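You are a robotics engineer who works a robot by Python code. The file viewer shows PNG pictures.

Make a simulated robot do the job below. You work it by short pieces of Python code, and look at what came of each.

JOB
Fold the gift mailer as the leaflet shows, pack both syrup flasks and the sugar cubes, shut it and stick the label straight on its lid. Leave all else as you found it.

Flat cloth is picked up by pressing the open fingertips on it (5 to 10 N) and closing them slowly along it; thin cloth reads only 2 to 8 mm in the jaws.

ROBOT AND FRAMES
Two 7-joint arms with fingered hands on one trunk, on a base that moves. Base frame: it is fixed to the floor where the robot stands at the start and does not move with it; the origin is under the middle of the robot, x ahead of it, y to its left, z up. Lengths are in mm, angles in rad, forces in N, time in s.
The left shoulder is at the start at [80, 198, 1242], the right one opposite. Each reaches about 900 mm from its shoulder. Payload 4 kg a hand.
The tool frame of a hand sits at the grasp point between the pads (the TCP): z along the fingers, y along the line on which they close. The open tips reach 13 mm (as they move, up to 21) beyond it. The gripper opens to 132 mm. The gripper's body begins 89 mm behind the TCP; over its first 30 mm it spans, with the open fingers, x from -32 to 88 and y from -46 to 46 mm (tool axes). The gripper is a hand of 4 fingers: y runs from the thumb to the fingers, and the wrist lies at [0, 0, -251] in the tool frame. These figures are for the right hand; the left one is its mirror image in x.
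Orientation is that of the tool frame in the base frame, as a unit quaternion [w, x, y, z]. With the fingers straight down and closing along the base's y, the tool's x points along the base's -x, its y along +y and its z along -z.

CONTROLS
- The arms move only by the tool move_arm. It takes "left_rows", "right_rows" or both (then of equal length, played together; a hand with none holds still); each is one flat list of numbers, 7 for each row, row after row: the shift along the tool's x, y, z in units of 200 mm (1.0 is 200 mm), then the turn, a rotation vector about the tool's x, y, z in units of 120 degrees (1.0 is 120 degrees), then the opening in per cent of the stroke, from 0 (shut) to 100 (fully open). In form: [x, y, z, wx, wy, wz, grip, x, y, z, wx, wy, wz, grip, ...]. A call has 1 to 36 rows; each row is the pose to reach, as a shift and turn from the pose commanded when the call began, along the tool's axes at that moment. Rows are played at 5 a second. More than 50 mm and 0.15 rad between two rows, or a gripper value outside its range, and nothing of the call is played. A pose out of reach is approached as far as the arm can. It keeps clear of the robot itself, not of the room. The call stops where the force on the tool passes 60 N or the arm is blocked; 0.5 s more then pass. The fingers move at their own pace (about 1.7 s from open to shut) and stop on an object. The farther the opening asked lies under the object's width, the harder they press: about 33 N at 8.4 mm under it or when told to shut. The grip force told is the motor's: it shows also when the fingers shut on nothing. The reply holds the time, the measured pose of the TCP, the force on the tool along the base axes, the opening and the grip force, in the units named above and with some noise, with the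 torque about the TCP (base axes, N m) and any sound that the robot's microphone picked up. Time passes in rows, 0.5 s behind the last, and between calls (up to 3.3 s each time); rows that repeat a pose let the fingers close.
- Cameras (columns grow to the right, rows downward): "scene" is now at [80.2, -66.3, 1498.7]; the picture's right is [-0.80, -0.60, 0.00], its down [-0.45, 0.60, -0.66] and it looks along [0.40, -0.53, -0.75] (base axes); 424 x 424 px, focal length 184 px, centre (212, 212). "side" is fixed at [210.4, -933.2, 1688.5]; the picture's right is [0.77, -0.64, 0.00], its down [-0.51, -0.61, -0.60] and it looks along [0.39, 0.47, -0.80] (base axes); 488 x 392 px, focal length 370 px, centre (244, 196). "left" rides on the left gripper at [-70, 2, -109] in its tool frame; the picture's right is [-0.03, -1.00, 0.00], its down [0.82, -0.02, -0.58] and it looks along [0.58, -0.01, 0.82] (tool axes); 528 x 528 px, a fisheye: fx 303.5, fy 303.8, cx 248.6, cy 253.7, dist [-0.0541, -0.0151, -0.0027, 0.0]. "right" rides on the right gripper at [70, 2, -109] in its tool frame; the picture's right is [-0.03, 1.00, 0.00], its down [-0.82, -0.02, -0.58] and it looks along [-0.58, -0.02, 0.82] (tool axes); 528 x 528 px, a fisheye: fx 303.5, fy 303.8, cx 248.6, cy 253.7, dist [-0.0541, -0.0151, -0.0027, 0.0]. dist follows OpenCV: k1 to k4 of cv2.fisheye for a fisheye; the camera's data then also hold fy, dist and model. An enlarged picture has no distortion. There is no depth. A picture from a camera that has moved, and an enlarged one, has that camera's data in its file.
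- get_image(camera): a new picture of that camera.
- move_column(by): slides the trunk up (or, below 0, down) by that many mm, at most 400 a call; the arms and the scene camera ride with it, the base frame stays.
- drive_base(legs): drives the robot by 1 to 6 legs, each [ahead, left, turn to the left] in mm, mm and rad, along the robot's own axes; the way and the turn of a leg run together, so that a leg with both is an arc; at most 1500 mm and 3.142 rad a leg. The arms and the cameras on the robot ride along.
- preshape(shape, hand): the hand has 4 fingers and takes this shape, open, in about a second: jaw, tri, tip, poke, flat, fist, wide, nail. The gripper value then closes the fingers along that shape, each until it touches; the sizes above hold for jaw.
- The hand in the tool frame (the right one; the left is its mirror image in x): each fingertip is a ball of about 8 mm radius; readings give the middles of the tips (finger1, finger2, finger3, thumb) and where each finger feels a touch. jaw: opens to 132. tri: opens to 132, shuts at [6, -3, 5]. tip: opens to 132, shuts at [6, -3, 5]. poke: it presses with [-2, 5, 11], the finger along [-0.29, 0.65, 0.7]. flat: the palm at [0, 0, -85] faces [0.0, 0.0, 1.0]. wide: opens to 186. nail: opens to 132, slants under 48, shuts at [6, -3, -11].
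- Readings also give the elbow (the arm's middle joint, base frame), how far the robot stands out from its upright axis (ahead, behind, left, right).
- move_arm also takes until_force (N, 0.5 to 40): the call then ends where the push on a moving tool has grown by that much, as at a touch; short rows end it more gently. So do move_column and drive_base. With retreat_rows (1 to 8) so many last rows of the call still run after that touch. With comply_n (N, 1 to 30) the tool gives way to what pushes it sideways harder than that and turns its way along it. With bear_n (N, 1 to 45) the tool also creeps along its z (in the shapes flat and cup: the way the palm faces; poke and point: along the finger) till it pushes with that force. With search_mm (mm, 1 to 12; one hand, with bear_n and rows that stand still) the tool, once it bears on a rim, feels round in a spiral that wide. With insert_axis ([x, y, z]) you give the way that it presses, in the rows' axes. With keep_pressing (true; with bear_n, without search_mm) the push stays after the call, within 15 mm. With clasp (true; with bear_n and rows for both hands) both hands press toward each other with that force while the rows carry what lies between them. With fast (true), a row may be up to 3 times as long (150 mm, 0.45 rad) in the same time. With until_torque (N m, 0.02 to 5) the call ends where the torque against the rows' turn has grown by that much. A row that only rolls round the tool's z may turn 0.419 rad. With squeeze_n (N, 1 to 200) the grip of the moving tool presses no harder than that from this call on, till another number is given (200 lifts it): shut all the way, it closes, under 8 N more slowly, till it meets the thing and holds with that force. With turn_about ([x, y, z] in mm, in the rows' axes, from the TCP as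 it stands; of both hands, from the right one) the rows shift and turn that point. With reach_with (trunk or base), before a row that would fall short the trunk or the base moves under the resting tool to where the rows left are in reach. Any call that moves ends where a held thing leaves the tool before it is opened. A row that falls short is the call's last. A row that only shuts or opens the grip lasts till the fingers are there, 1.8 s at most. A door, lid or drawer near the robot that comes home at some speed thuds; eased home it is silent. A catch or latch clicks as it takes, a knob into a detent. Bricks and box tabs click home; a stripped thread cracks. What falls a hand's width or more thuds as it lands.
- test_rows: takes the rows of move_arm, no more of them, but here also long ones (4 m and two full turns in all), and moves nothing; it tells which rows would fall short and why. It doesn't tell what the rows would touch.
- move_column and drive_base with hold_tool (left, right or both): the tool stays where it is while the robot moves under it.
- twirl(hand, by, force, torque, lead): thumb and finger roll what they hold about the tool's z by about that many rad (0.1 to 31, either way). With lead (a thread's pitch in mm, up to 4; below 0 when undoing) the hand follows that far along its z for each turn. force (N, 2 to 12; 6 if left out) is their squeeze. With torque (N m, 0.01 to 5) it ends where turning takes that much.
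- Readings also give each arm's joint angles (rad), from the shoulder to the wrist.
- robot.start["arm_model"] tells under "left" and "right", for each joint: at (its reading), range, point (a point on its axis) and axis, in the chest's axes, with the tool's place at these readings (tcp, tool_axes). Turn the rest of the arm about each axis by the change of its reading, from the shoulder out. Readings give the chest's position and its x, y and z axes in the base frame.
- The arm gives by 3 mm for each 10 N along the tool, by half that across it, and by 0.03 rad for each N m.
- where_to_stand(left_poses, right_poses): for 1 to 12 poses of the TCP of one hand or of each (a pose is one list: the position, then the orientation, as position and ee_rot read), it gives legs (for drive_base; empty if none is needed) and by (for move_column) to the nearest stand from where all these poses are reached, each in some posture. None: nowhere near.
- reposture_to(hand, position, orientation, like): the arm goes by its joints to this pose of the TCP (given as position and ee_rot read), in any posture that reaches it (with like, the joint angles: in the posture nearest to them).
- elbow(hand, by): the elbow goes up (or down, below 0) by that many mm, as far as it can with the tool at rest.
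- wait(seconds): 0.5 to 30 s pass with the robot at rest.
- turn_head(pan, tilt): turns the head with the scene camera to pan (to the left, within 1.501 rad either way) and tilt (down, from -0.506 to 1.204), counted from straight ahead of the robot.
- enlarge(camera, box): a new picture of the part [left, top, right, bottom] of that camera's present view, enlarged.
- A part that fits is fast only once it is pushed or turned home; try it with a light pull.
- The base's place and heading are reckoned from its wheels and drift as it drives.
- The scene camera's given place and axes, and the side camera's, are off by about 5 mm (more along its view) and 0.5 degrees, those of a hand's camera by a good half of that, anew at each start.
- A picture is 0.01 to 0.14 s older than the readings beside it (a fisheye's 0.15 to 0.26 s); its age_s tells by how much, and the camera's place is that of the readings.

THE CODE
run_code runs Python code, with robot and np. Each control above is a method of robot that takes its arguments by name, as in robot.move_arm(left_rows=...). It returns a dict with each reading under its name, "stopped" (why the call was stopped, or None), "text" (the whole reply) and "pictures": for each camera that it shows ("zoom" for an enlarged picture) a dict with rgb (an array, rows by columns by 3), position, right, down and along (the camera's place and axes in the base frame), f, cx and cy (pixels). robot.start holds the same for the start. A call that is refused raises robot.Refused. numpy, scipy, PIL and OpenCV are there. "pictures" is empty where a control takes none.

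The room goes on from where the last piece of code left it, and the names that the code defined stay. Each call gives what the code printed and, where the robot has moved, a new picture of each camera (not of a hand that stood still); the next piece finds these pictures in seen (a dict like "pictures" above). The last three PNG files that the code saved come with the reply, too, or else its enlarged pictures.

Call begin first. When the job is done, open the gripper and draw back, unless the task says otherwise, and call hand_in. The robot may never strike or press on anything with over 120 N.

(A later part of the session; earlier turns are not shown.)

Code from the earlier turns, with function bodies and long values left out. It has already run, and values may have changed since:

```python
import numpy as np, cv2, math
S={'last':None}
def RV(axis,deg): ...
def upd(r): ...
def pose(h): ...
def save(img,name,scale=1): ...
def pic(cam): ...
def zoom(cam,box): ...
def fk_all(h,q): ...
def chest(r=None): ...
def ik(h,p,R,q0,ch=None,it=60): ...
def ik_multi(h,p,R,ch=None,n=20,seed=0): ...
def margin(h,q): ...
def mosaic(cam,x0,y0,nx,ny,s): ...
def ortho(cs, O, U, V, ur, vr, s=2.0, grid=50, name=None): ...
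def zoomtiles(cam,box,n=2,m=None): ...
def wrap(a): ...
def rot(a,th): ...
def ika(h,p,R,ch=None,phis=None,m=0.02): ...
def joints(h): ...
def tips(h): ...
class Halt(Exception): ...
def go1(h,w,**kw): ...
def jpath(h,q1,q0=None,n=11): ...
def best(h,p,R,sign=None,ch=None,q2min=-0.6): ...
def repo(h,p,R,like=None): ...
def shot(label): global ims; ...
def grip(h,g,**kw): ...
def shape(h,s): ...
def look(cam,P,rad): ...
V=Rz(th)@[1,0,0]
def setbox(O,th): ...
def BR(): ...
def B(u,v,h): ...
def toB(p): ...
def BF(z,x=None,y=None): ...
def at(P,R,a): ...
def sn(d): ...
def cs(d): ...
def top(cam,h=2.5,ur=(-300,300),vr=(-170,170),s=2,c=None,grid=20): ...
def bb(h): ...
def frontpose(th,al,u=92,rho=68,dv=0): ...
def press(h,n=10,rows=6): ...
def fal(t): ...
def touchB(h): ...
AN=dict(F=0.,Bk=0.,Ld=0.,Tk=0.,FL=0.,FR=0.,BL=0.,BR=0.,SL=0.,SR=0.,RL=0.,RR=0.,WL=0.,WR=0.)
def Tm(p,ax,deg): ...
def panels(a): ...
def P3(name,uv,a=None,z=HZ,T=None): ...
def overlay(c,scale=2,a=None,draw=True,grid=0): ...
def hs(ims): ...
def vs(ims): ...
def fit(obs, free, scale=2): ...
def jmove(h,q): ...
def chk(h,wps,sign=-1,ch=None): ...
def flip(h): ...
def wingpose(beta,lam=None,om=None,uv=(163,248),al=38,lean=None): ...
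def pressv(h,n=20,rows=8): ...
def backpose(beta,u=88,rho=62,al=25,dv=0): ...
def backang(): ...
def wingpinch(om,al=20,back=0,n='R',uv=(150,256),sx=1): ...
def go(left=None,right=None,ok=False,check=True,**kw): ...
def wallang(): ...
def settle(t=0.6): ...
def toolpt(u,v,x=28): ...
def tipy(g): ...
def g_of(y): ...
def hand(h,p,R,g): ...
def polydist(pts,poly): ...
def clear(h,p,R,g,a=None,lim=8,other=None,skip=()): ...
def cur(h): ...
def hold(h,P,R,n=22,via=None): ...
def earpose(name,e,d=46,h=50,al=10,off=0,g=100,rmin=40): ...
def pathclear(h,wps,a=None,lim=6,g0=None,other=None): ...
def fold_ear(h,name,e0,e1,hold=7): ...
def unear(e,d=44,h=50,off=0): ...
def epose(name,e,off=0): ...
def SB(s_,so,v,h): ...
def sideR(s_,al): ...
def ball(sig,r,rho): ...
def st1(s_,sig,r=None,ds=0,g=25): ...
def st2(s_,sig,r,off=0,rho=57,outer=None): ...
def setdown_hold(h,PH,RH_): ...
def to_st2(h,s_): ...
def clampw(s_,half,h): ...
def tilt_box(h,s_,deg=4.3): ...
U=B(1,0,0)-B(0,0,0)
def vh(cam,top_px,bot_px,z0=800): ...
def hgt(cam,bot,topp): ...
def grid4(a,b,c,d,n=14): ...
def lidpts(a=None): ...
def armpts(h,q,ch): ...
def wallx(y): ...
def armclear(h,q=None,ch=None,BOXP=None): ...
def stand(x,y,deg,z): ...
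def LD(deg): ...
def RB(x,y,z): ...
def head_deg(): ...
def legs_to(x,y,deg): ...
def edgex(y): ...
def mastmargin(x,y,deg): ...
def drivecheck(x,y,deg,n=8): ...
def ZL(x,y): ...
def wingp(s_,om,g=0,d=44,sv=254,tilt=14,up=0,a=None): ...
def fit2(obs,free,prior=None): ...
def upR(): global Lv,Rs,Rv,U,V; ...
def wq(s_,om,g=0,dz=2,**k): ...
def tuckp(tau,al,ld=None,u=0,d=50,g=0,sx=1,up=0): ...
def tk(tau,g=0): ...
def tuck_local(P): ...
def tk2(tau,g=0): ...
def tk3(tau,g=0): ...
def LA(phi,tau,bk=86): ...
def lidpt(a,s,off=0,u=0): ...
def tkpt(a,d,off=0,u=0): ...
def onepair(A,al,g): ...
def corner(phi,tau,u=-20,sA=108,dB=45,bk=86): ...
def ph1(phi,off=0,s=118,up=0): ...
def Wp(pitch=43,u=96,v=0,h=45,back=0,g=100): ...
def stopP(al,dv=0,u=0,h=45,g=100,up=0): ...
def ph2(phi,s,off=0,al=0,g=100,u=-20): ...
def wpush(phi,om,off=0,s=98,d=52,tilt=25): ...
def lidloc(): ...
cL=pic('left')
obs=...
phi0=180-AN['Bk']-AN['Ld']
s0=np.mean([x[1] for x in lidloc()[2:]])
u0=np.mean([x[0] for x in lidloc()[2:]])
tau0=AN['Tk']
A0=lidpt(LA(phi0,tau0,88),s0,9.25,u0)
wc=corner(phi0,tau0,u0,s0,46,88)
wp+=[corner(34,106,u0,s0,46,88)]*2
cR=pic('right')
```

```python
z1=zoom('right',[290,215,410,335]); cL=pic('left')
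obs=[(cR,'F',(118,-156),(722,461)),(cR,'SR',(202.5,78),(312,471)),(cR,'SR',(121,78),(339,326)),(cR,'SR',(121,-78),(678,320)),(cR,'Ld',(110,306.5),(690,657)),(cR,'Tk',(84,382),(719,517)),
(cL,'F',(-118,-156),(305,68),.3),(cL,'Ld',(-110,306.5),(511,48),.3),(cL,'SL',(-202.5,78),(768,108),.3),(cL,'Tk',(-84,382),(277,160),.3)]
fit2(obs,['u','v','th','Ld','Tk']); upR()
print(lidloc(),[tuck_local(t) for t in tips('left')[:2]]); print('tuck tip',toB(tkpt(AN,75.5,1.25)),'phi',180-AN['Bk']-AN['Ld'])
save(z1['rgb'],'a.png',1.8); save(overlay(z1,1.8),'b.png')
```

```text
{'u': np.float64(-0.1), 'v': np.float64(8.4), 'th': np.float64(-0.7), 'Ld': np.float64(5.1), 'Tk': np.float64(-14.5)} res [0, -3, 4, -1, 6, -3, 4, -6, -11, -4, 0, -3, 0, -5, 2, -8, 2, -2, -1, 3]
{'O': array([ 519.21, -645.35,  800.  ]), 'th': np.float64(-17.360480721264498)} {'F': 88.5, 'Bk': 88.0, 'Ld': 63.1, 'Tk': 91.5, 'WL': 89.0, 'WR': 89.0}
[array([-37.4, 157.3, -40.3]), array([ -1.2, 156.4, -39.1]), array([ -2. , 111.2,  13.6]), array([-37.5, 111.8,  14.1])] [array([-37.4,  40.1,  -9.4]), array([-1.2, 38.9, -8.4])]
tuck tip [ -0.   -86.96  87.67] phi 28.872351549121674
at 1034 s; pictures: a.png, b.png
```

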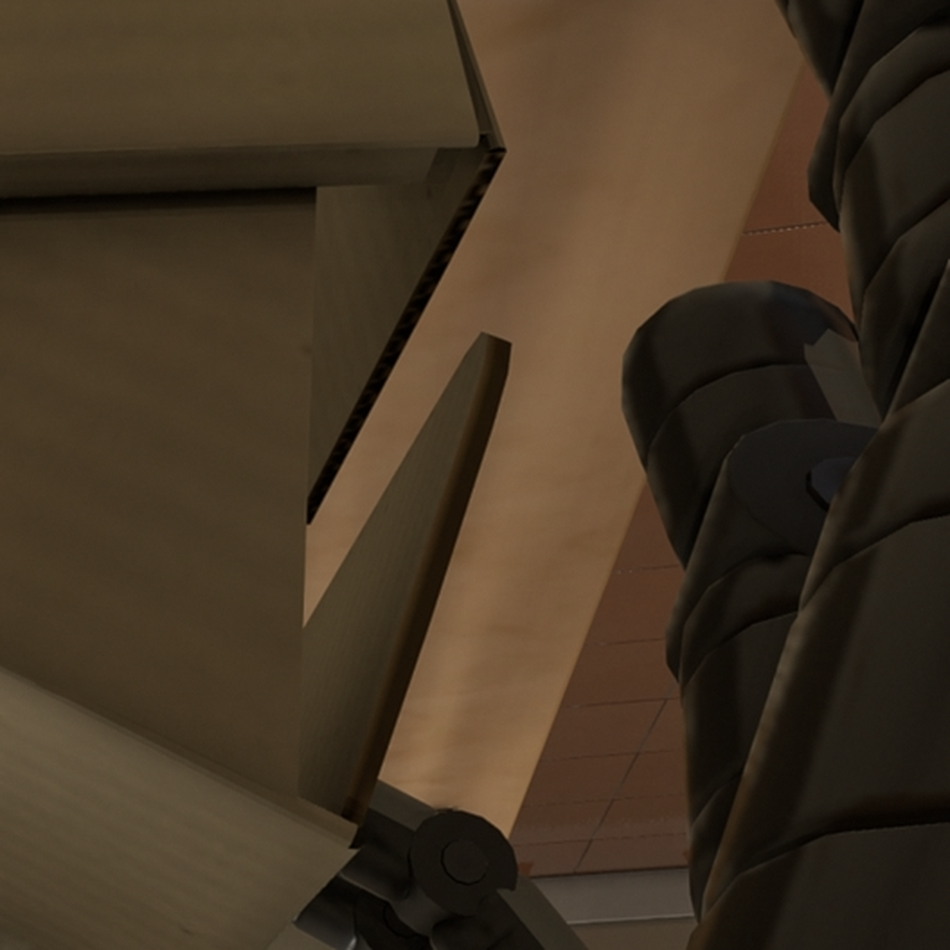

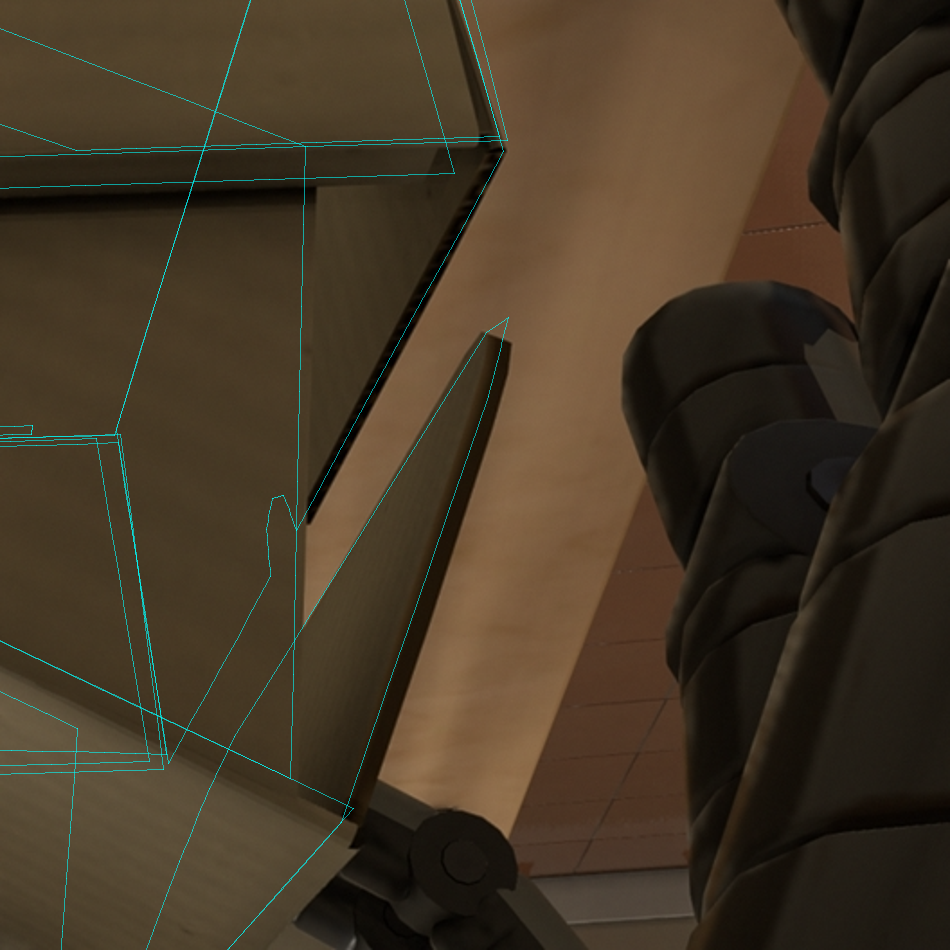

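```python
def crownP(h,tilt=17,u=119,v=-5,g=74):
    z=-U*sn(tilt)+np.array([0,0,-cs(tilt)]); x=U*cs(tilt)+np.array([0,0,-sn(tilt)])
    R=np.column_stack([x,np.cross(z,x),z]); return (B(u,v,h+8)+x*18-z*5,R,g)
wp=[crownP(110,u=135),crownP(92)]
print(pathclear('right',wp,g0=100,other=cur('left'),lim=4))
go(right=wp,quiet=True)
r=go(right=[crownP(74)],until_force=5,step=3)
print([np.round(toB(t),1) for t in tips('right')])
settle(0.5); print(S['last']['right_mean force'])
z1=zoom('right',[100,150,420,470]); save(z1['rgb'],'a.png',1.8)
```

```text
5 [138.  -5. 100.] Ld:tip- 0(out) WR:tip- 0(out)
None
t=1037.3 stopped=stopped in row 6 (right hand): the force on the tool changed by as much as was asked; the commanded pose now lies on the row's line, as far along as the tool got
 right p=[ 473.7 -774.7  892.3] z=[ 0.1   0.28 -0.96] y=[-0.95  0.3  -0.01] F=[ 0.1  0.4 -0.1] T=[-0.02 -0.02 -0.03] w=96.9 g=0.1
  > left_touch: [[-19.4, 31.5, 11.8], [18.2, 28.8, 10.5], -, -]
  > right_touch: [-, -, [-18.3, -59.6, 12.2], -]
  > right joints allow a turn about the tool's z of: [5.585, -0.698]
  > stops so far: 2
  > stopped in row 6 (right hand): the force on the tool changed by as much as was asked; the commanded pose now lies on the row's line, as far along as the tool got
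[array([153.5, -60.9,  81.6]), array([118.4, -61.3,  91.5]), array([117.7,  51.9,  93.6]), array([153.7,  52.4,  82.1])]
[0.18, -0.93, 1.34]
at 1038 s; pictures: scene, right, side, a.png
```

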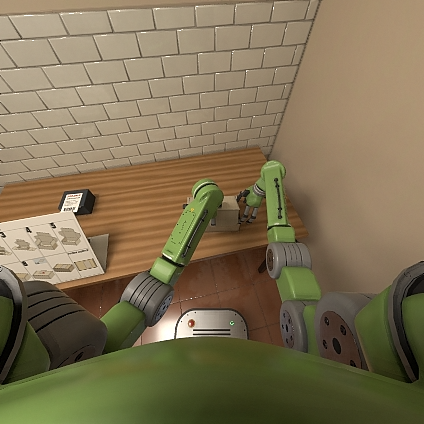

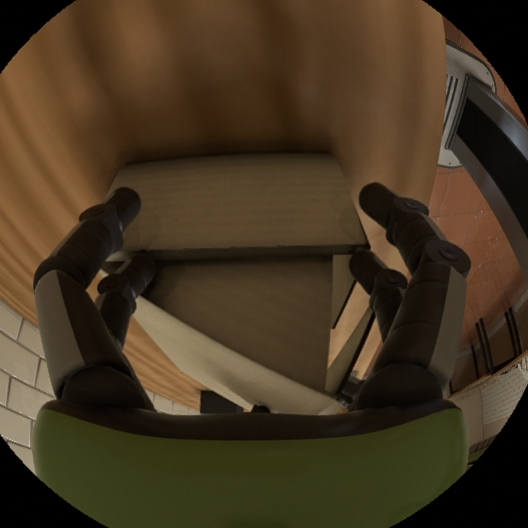

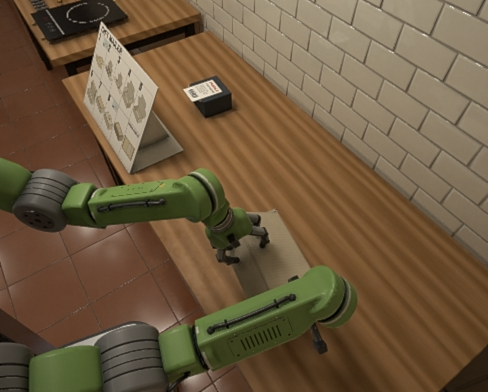

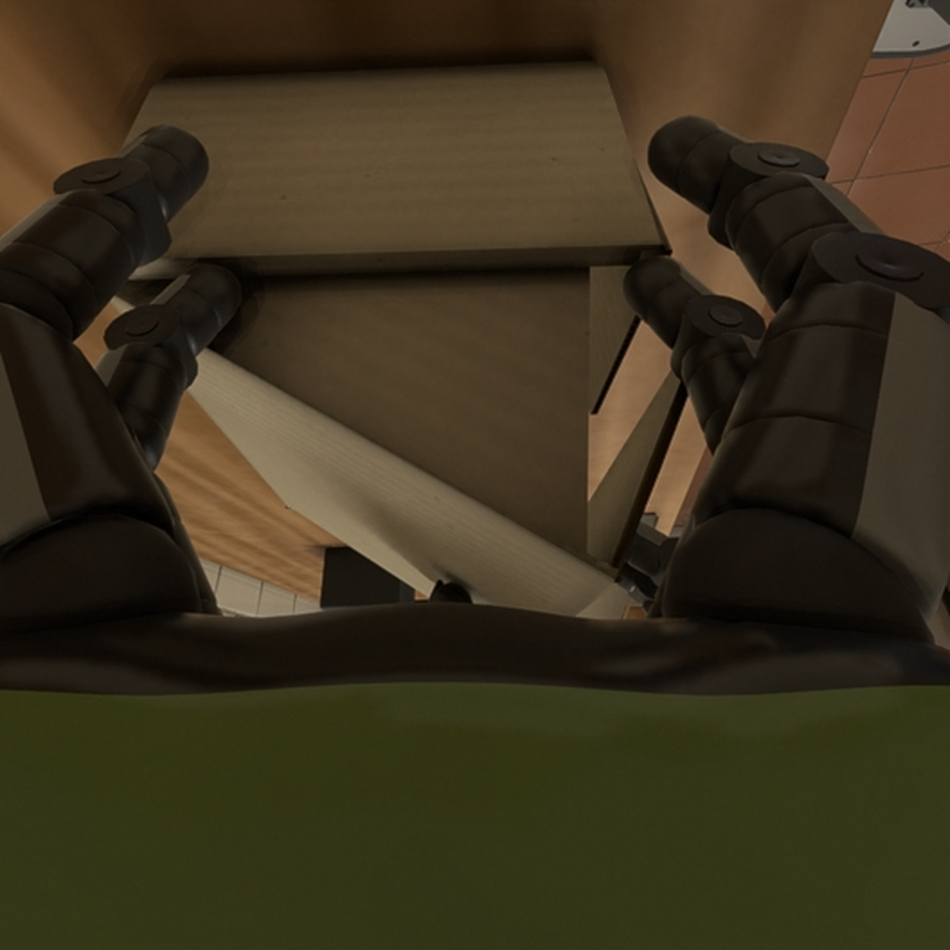

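```python
go(right=[crownP(82),crownP(80.5),crownP(80.5),crownP(80.5)])
phi0=29.3; tau0=91.5; u0=-19.5
print(toB(corner(phi0,tau0,u0,111,39.5,88)[0]),toB(pose('left')[0]))
wp=[corner(phi0+(33.5-phi0)*min(1,k*1.5),tau0+(107-tau0)*k,u0,111,39.5,88) for k in np.linspace(0,1,9)[1:]]
r=go(left=wp+[wp[-1]]*2)
settle(0.5); AN.update(Ld=180-88-33.5,Tk=107)
cR=pic('right'); z1=zoom('right',[280,225,440,385]); save(overlay(z1,1.8),'a.png'); save(look('scene',B(0,0,80),170)['rgb'],'b.png',2)
```

```text
t=1039.1 stopped=None
 right p=[ 473.7 -775.1  891.8] z=[ 0.1   0.28 -0.96] y=[-0.96  0.29 -0.02] F=[-2.  -1.4  8.9] T=[ 0.   -0.53 -0.07] w=97.0 g=0.1
  > left_mean force: [-0.97, -0.21, 1.05]
  > left_touch: [[-20.8, 32.9, 13.8], -, -, -]
  > right_mean force: [-2.04, 0.18, 8.55]
  > right_touch: [-, [-16.7, 56.7, 11.6], [-14.6, -59.9, 14.4], -]
  > right joints allow a turn about the tool's z of: [5.585, -0.698]
  > stops so far: 2
[-19.5  -46.57 139.31] [-20.24 -46.36 141.  ]
t=1041.5 stopped=None
 left p=[ 488.6 -615.9  944.9] z=[ 0.34 -0.1  -0.94] y=[-0.89  0.28 -0.35] F=[-1.7  1.2  2.1] T=[0.02 0.09 0.01] w=46.8 g=0.1
  > left_mean force: [-1.73, 1.22, 1.7]
  > left_touch: [[-19.8, 27.7, 11.6], [17.6, 26.5, 9.6], -, -]
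  > right_mean force: [-1.9, -0.62, 8.63]
  > right_touch: [-, [-16.3, 55.2, 11.5], [-14.9, -61.0, 12.9], -]
  > left joints allow a turn about the tool's z of: [1.047, -5.061]
  > stops so far: 2
at 1042 s; pictures: scene, left, side, a.png, b.png
```

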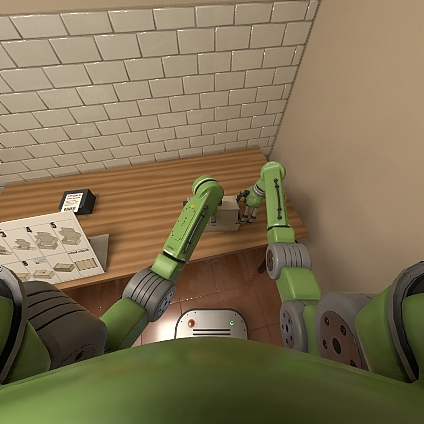

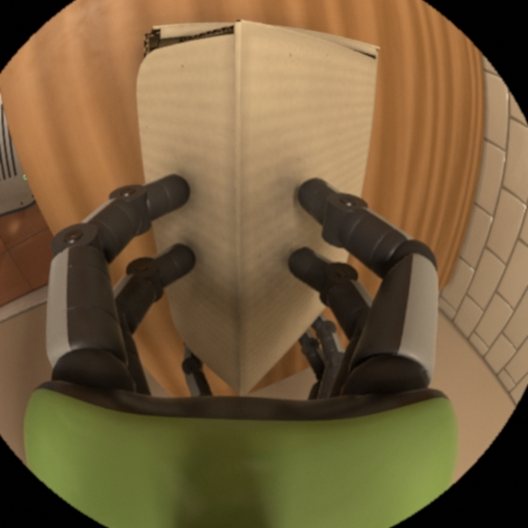

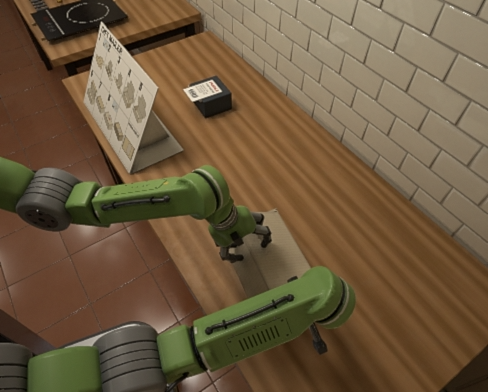

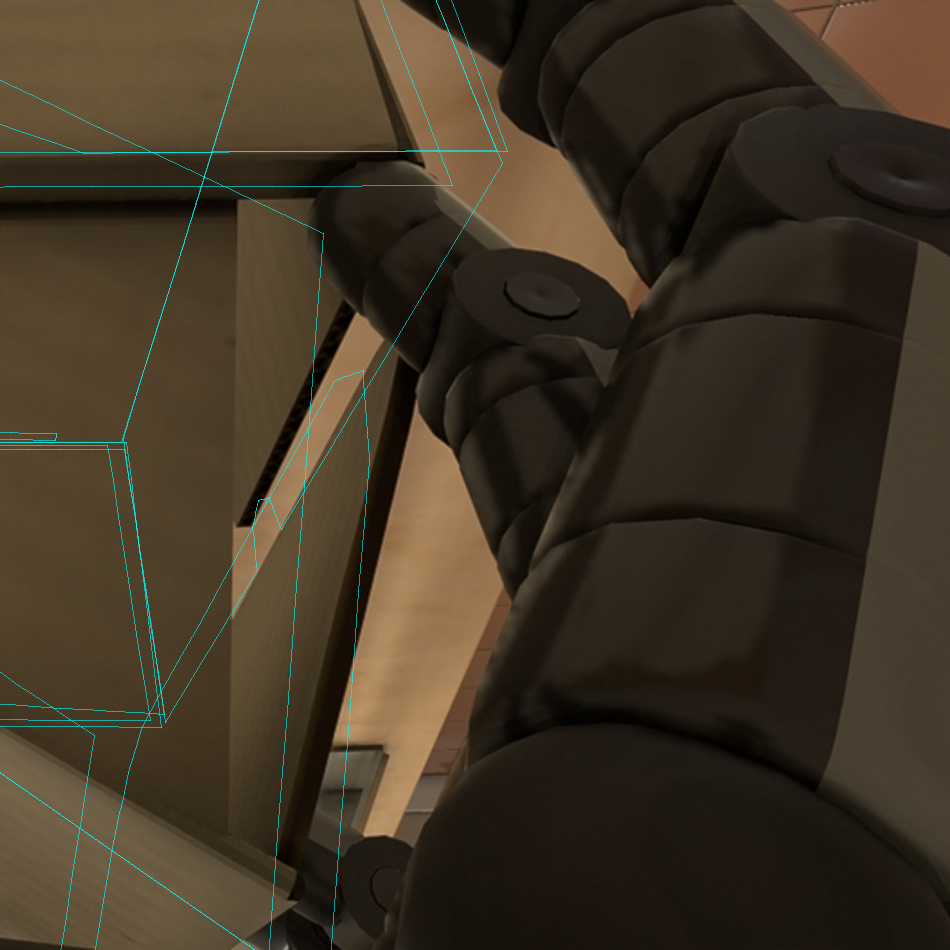

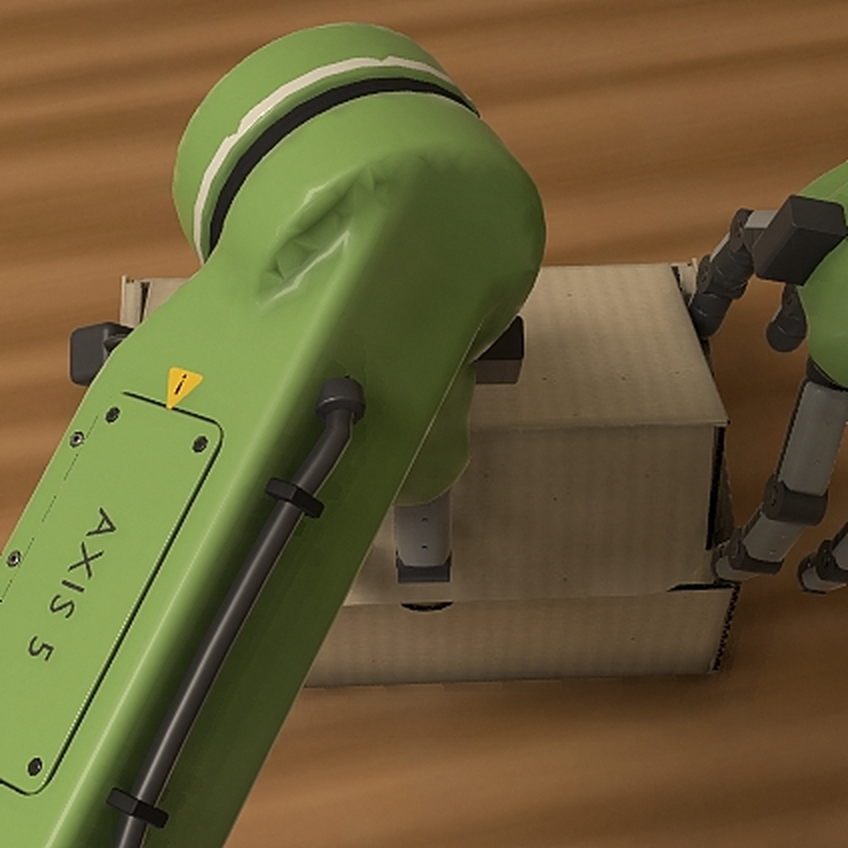

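```python
cL=pic('left'); k=2/1.8
save(overlay(cR,2),'a.png')
obs=[(z1,'F',(118,-156),(421*k,165*k)),(z1,'Ld',(110,306.5),(296*k,895*k)),(z1,'Tk',(105,315),(292*k,868*k),.5),(z1,'Tk',(105,360),(394*k,440*k),.5),
(cL,'F',(-118,-156),(300,68),.5),(cL,'Ld',(-110,306.5),(477,42),.5),(cL,'SL',(-202.5,78),(762,96),.5),(cL,'Tk',(-84,382),(275,160),.5)]
fit2(obs,['u','v','th','Ld','Tk']); upR()
print(lidloc(),[tuck_local(t) for t in tips('left')[:2]]); print('tuck tip',toB(tkpt(AN,75.5,1.25)),'phi',180-AN['Bk']-AN['Ld'],[np.round(toB(t),1) for t in tips('right')])
save(hs([overlay(z1,1.5),overlay(cL,1.5)]),'b.png')
```

```text
{'u': np.float64(-3.1), 'v': np.float64(5.5), 'th': np.float64(0.9), 'Ld': np.float64(3.6), 'Tk': np.float64(-12.3)} res [8, -2, -9, 10, 4, -27, 4, -8, -7, -8, 9, -16, -1, -5, -1, 3]
{'O': array([ 525.42, -644.06,  800.  ]), 'th': np.float64(-16.427184019497442)} {'F': 88.5, 'Bk': 88.0, 'Ld': 62.1, 'Tk': 94.7, 'WL': 89.0, 'WR': 89.0}
[array([-35.2, 153.8, -33.9]), array([  0.8, 153.2, -33.5]), array([  1.6, 114.9,  13.3]), array([-33.6, 114. ,  13.6])] [array([-35.2,  33.4,  -7.6]), array([ 0.8, 33.1, -6.9])]
tuck tip [  0.   -83.18  88.68] phi 29.8860720330295 [array([155.6, -69.1,  80.2]), array([120.7, -69.8,  90.9]), array([122.1,  44.8,  93.5]), array([157.4,  44.2,  81.6])]
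at 1042 s; pictures: a.png, b.png
```

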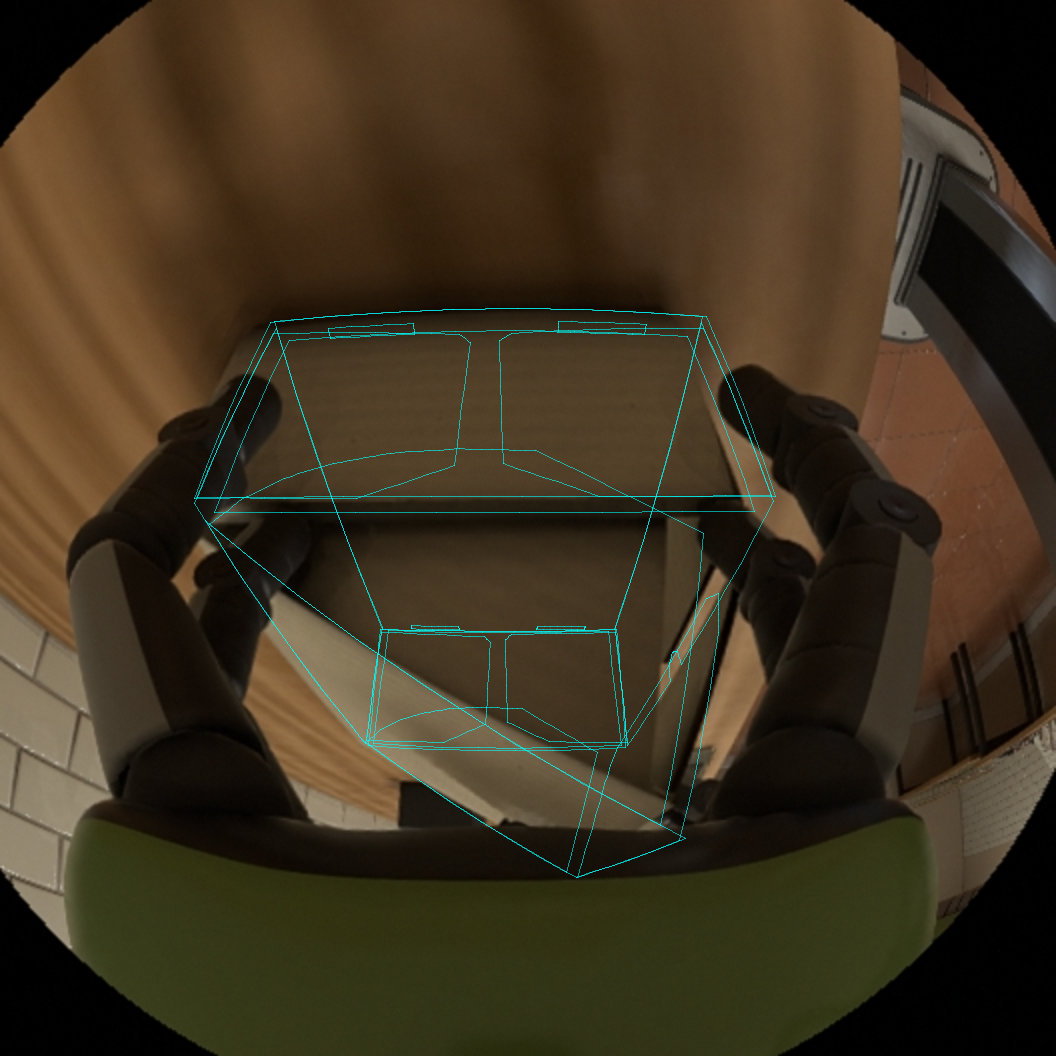

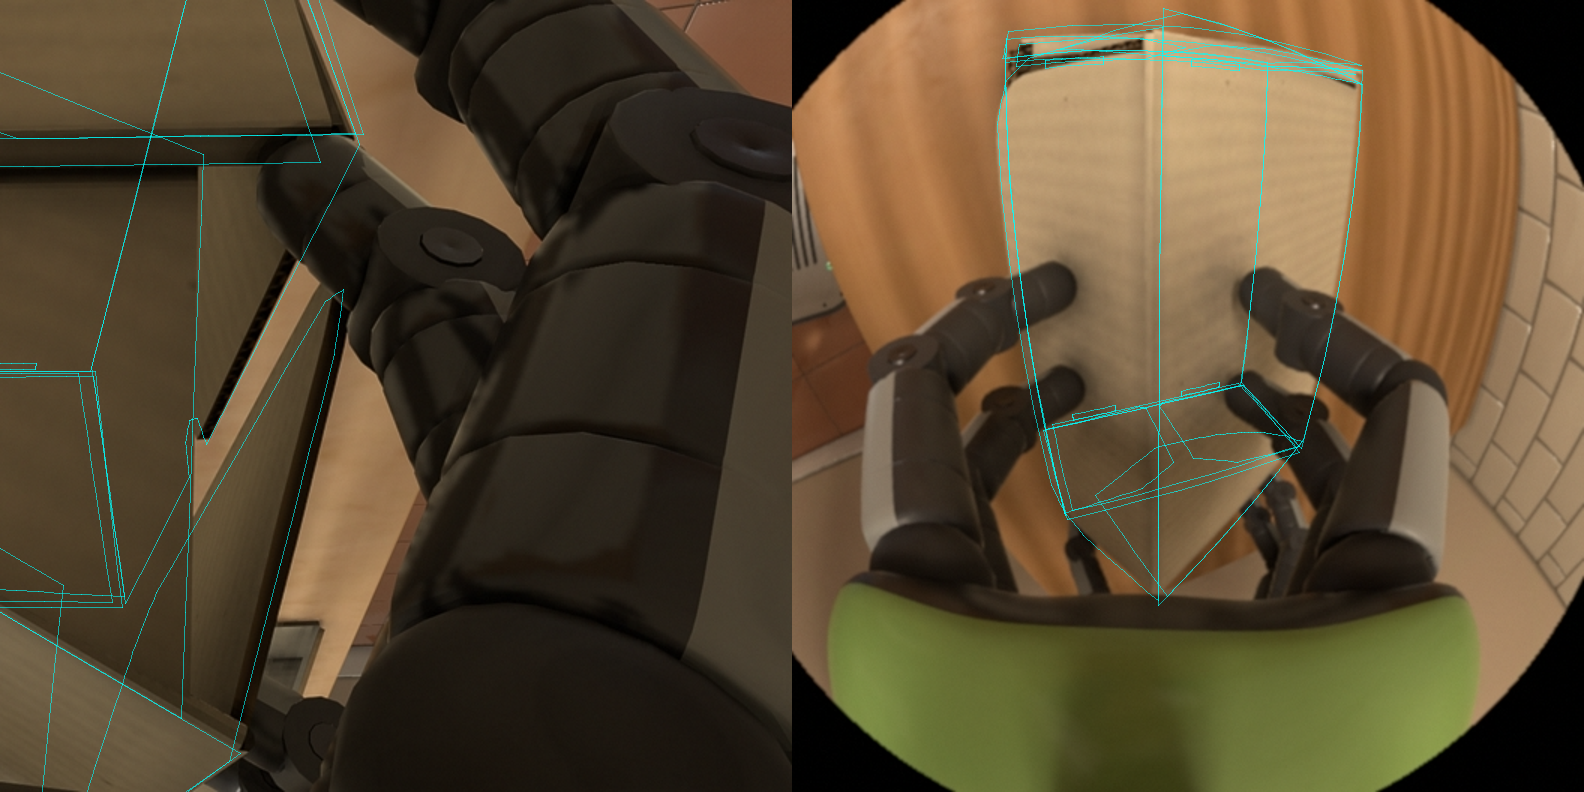

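```python
wl=wp[-1]
go(right=[crownP(79.5,u=119+0,v=-5)] if False else None,left=[(wl[0]+V*d_,wl[1],wl[2]) for d_ in (2,4,6,8,8,8)])
settle(0.5)
cR=pic('right'); z1=zoom('right',[280,225,440,385]); save(overlay(z1,1.8),'a.png'); save(look('scene',B(0,0,80),170)['rgb'],'b.png',2)
```

```text
t=1043.7 stopped=None
 left p=[ 495.7 -617.1  944.6] z=[ 0.35 -0.11 -0.93] y=[-0.89  0.28 -0.36] F=[-2.7  2.4  2.1] T=[ 0.02  0.07 -0.01] w=46.5 g=0.1
  > left_mean force: [-2.77, 2.31, 1.45]
  > left_touch: [[-18.2, 25.5, 10.6], [17.6, 26.6, 9.9], -, -]
  > right_mean force: [-0.76, -1.09, 7.8]
  > right_touch: [-, [-16.2, 56.2, 12.5], [-15.0, -61.4, 12.4], -]
  > left joints allow a turn about the tool's z of: [0.873, -5.061]
  > stops so far: 2
at 1044 s; pictures: scene, left, side, a.png, b.png
```

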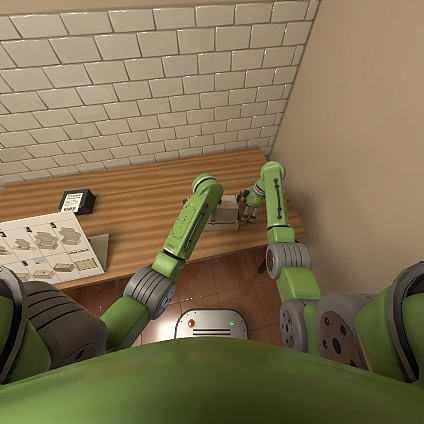

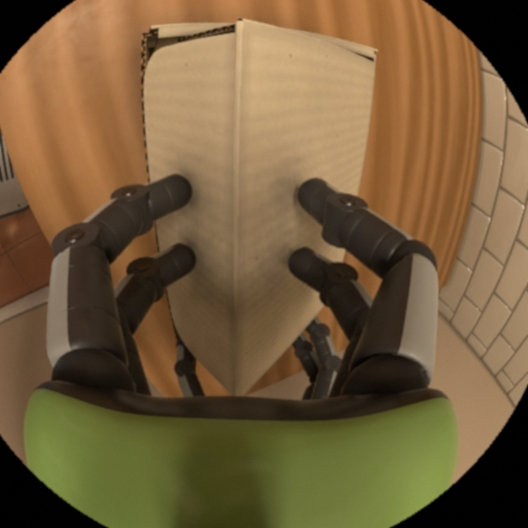

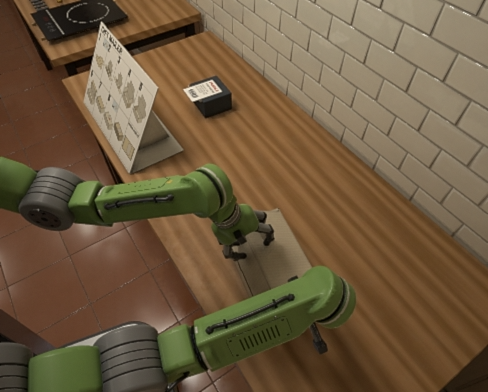

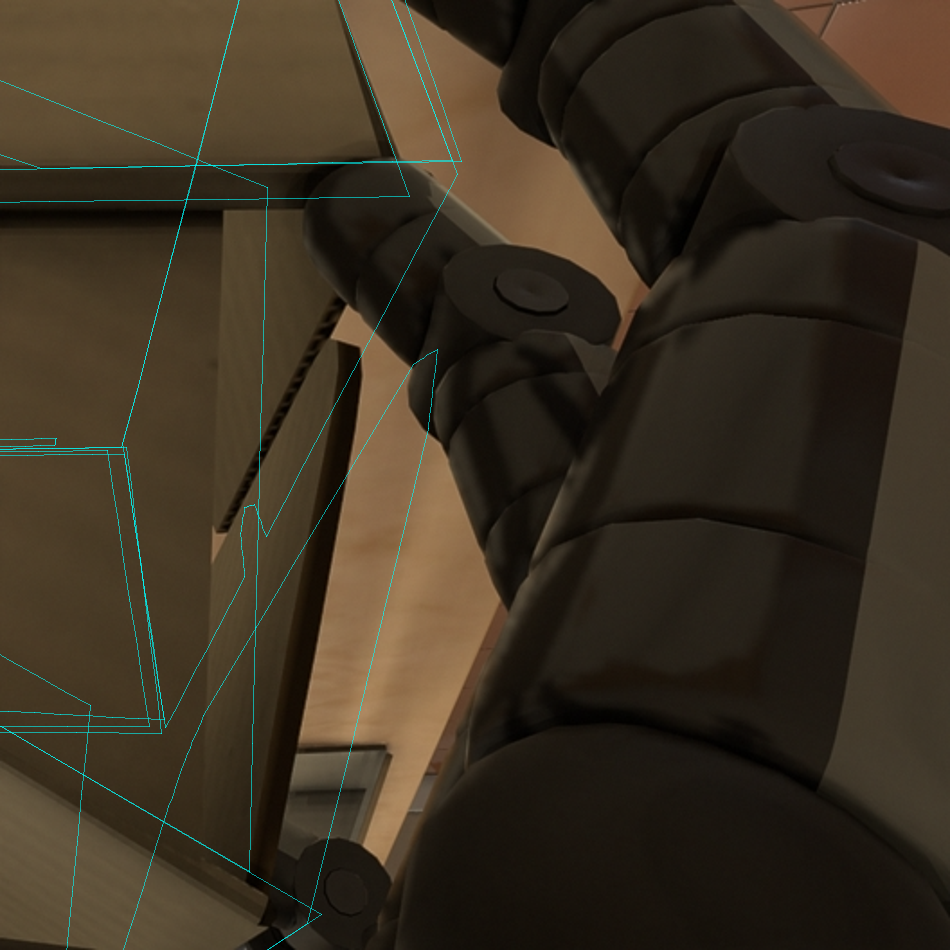

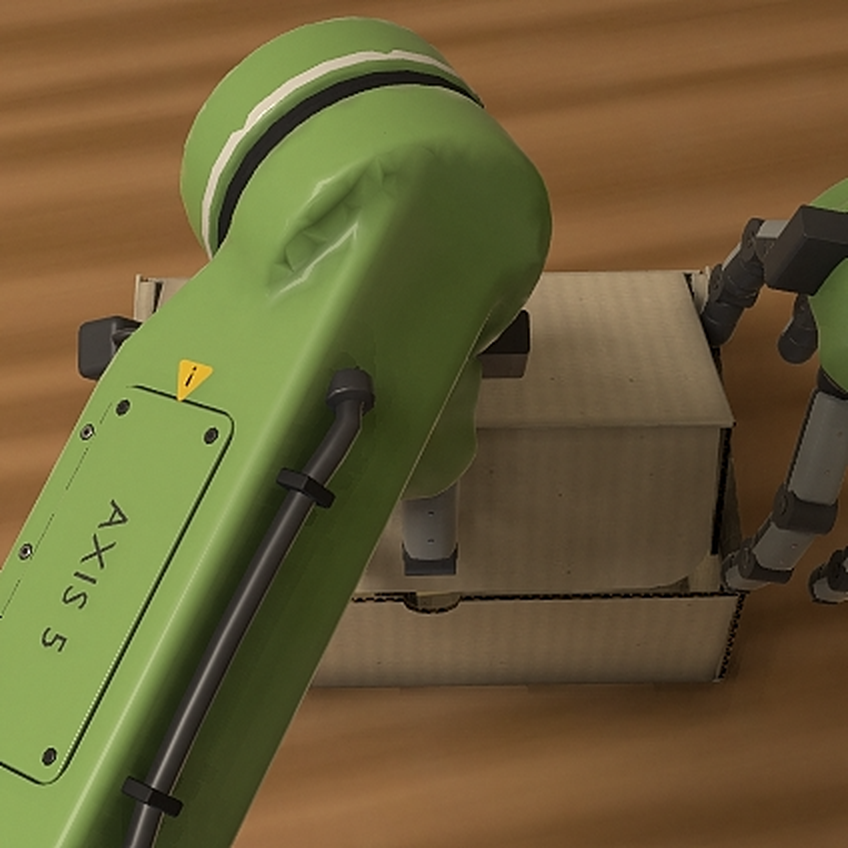

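```python
go(left=[(wl[0]+V*d_,wl[1],wl[2]) for d_ in (10,12.5,12.5,12.5)])
settle(0.5)
cR=pic('right'); cL=pic('left'); z1=zoom('right',[280,225,440,385]); z2=zoom('left',[110,10,230,130])
save(hs([z1['rgb'],z2['rgb']]),'a.png',1.7); save(look('scene',B(0,0,80),170)['rgb'],'b.png',2)
```

```text
t=1045.5 stopped=None
 left p=[ 500.6 -617.9  945.6] z=[ 0.34 -0.11 -0.93] y=[-0.89  0.28 -0.36] F=[-3.   3.9  2.4] T=[ 0.11  0.13 -0.03] w=46.1 g=0.1
  > left_mean force: [-3.15, 3.32, 2.36]
  > left_touch: [[-18.1, 24.7, 8.3], [17.5, 26.1, 9.3], -, -]
  > right_mean force: [1.07, -1.72, 7.14]
  > right_touch: [-, [-17.5, 57.3, 13.2], [-14.7, -61.1, 13.7], -]
  > left joints allow a turn about the tool's z of: [0.873, -5.061]
  > stops so far: 2
at 1046 s; pictures: scene, left, side, a.png, b.png
```

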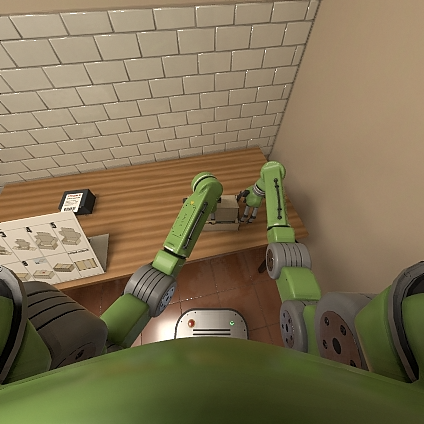

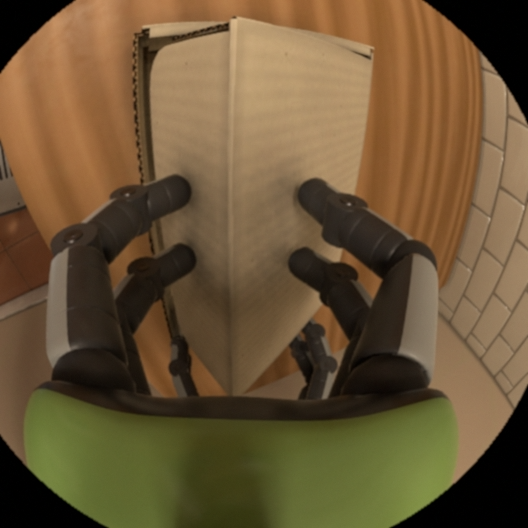

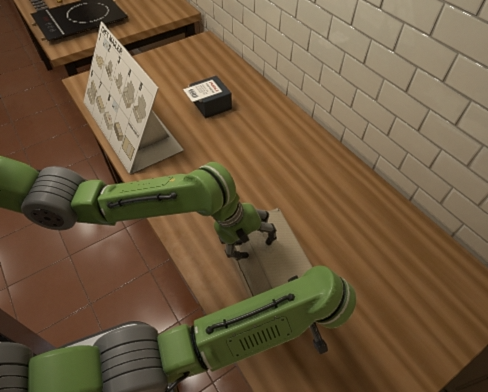

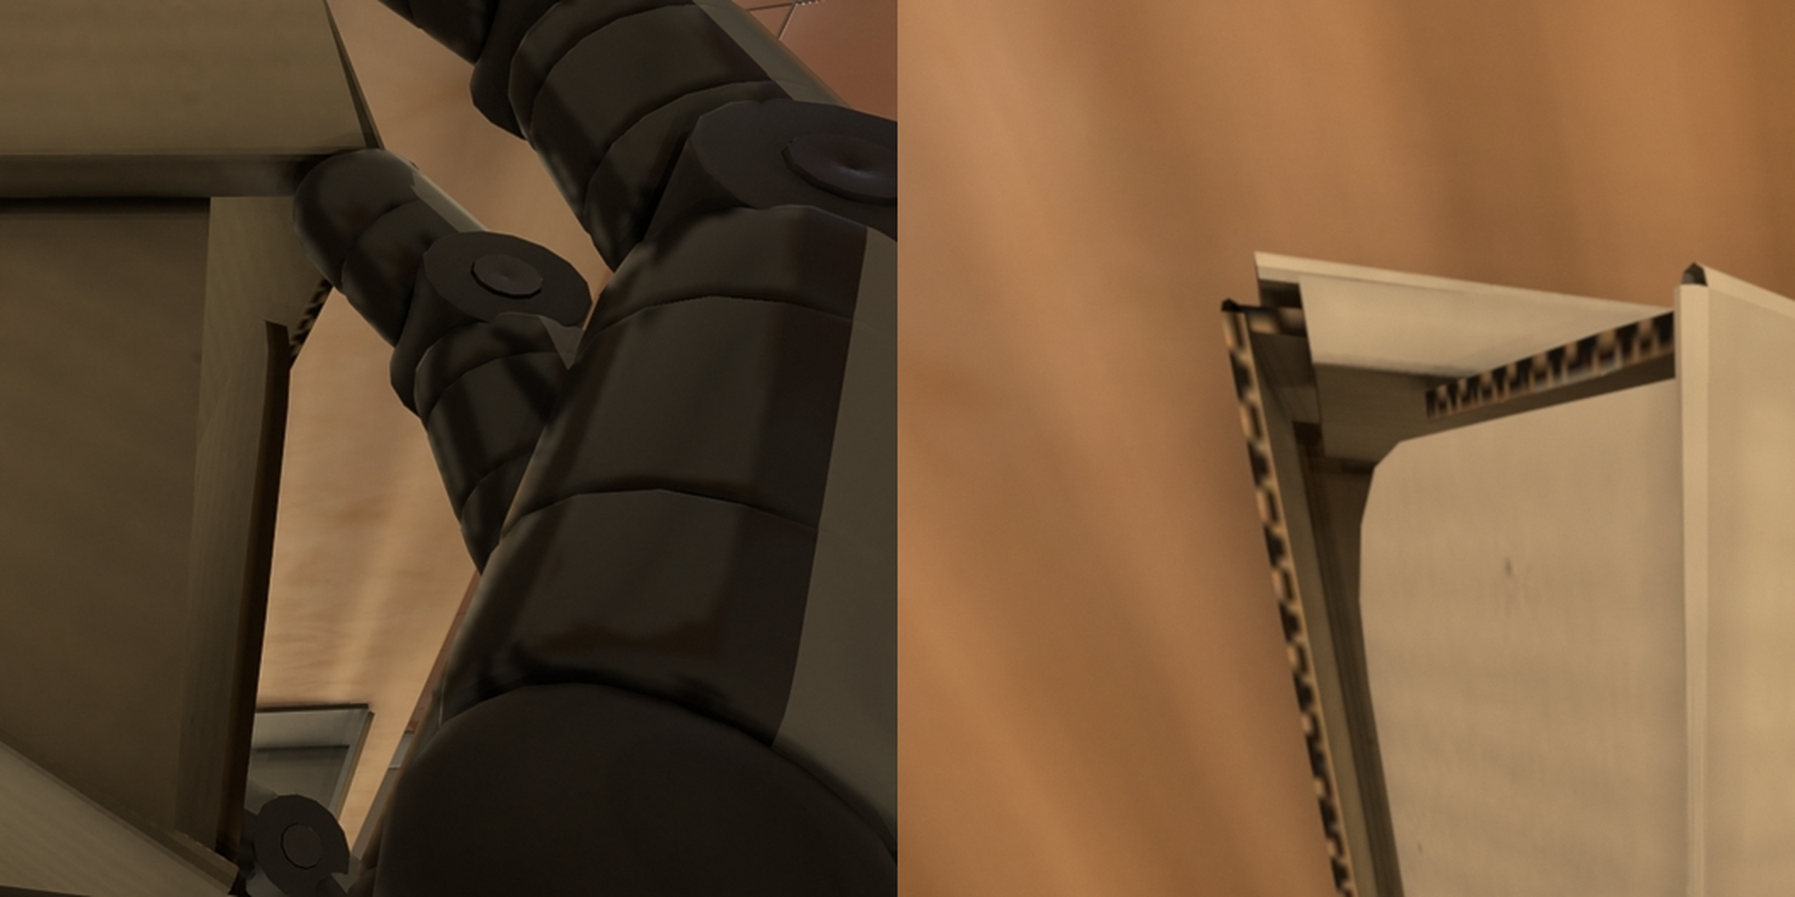

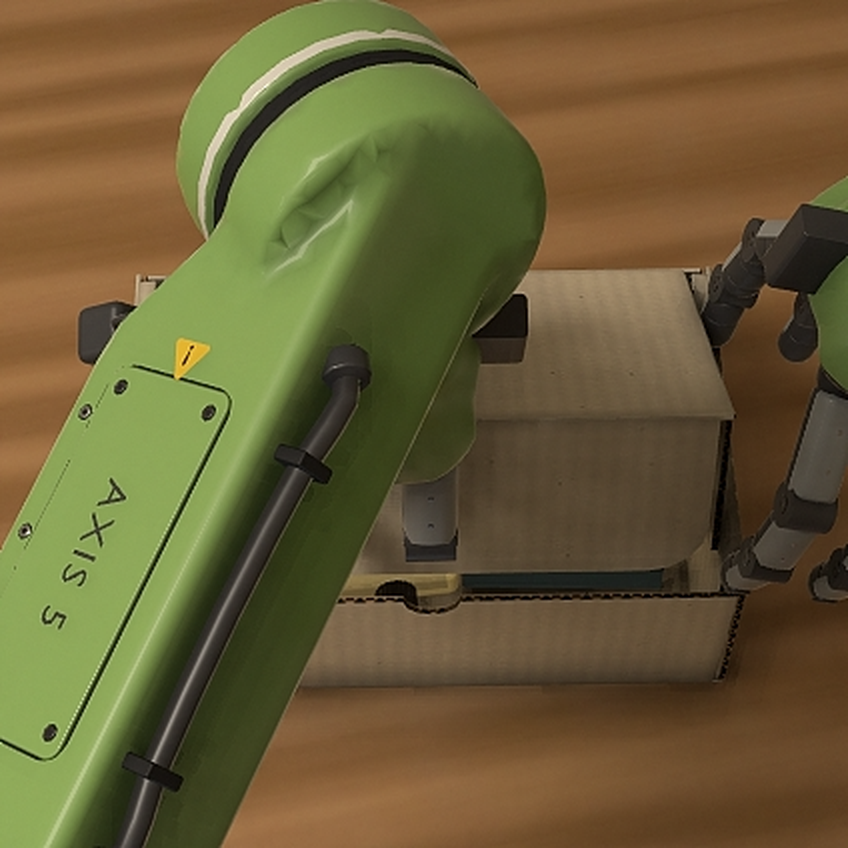

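```python
Hh=B(0,85,82); p1=wl[0]+V*12.5; R1=wl[1]
def about(deg,p=p1,R=R1,g=wl[2]):
    Q=RV(U,deg); return (Hh+Q@(p-Hh),Q@R,g)
print(toB(about(0)[0]),toB(about(12)[0]),[np.round(toB(t)) for t in tips('left')])
assert toB(about(12)[0])[2]<toB(p1)[2]
r=go(left=[about(d_) for d_ in np.arange(1.5,12.1,1.5)]+[about(12)]*2,until_force=7)
settle(0.5); print([np.round(toB(t)) for t in tips('left')])
cR=pic('right'); cL=pic('left'); z2=zoom('left',[100,10,260,170])
save(hs([cR['rgb'],z2['rgb']]),'a.png',1.7); save(look('scene',B(0,0,80),170)['rgb'],'b.png',2)
```

```text
[-17.12 -31.14 144.85] [-17.12 -41.66 119.33] [array([-36., -58., 130.]), array([ -1., -58., 130.]), array([  0.,  -1., 152.]), array([-35.,  -1., 151.])]
t=1048.5 stopped=None
 left p=[ 489.  -617.6  920.2] z=[ 0.53 -0.16 -0.84] y=[-0.8   0.25 -0.55] F=[-2.8  0.8  1. ] T=[-0.01  0.1  -0.02] w=46.2 g=0.1
  > left_mean force: [-2.96, 1.27, 1.22]
  > left_touch: [[-17.9, 24.6, 8.6], [18.3, 25.3, 9.9], -, -]
  > right_mean force: [1.26, -1.22, 7.45]
  > right_touch: [-, [-17.2, 54.0, 12.3], [-15.8, -60.0, 14.2], -]
  > left joints allow a turn about the tool's z of: [0.873, -5.061]
  > stops so far: 2
[array([-34., -64., 100.]), array([  2., -65.,  99.]), array([  3., -15., 133.]), array([-32., -14., 133.])]
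at 1049 s; pictures: scene, left, side, a.png, b.png
```

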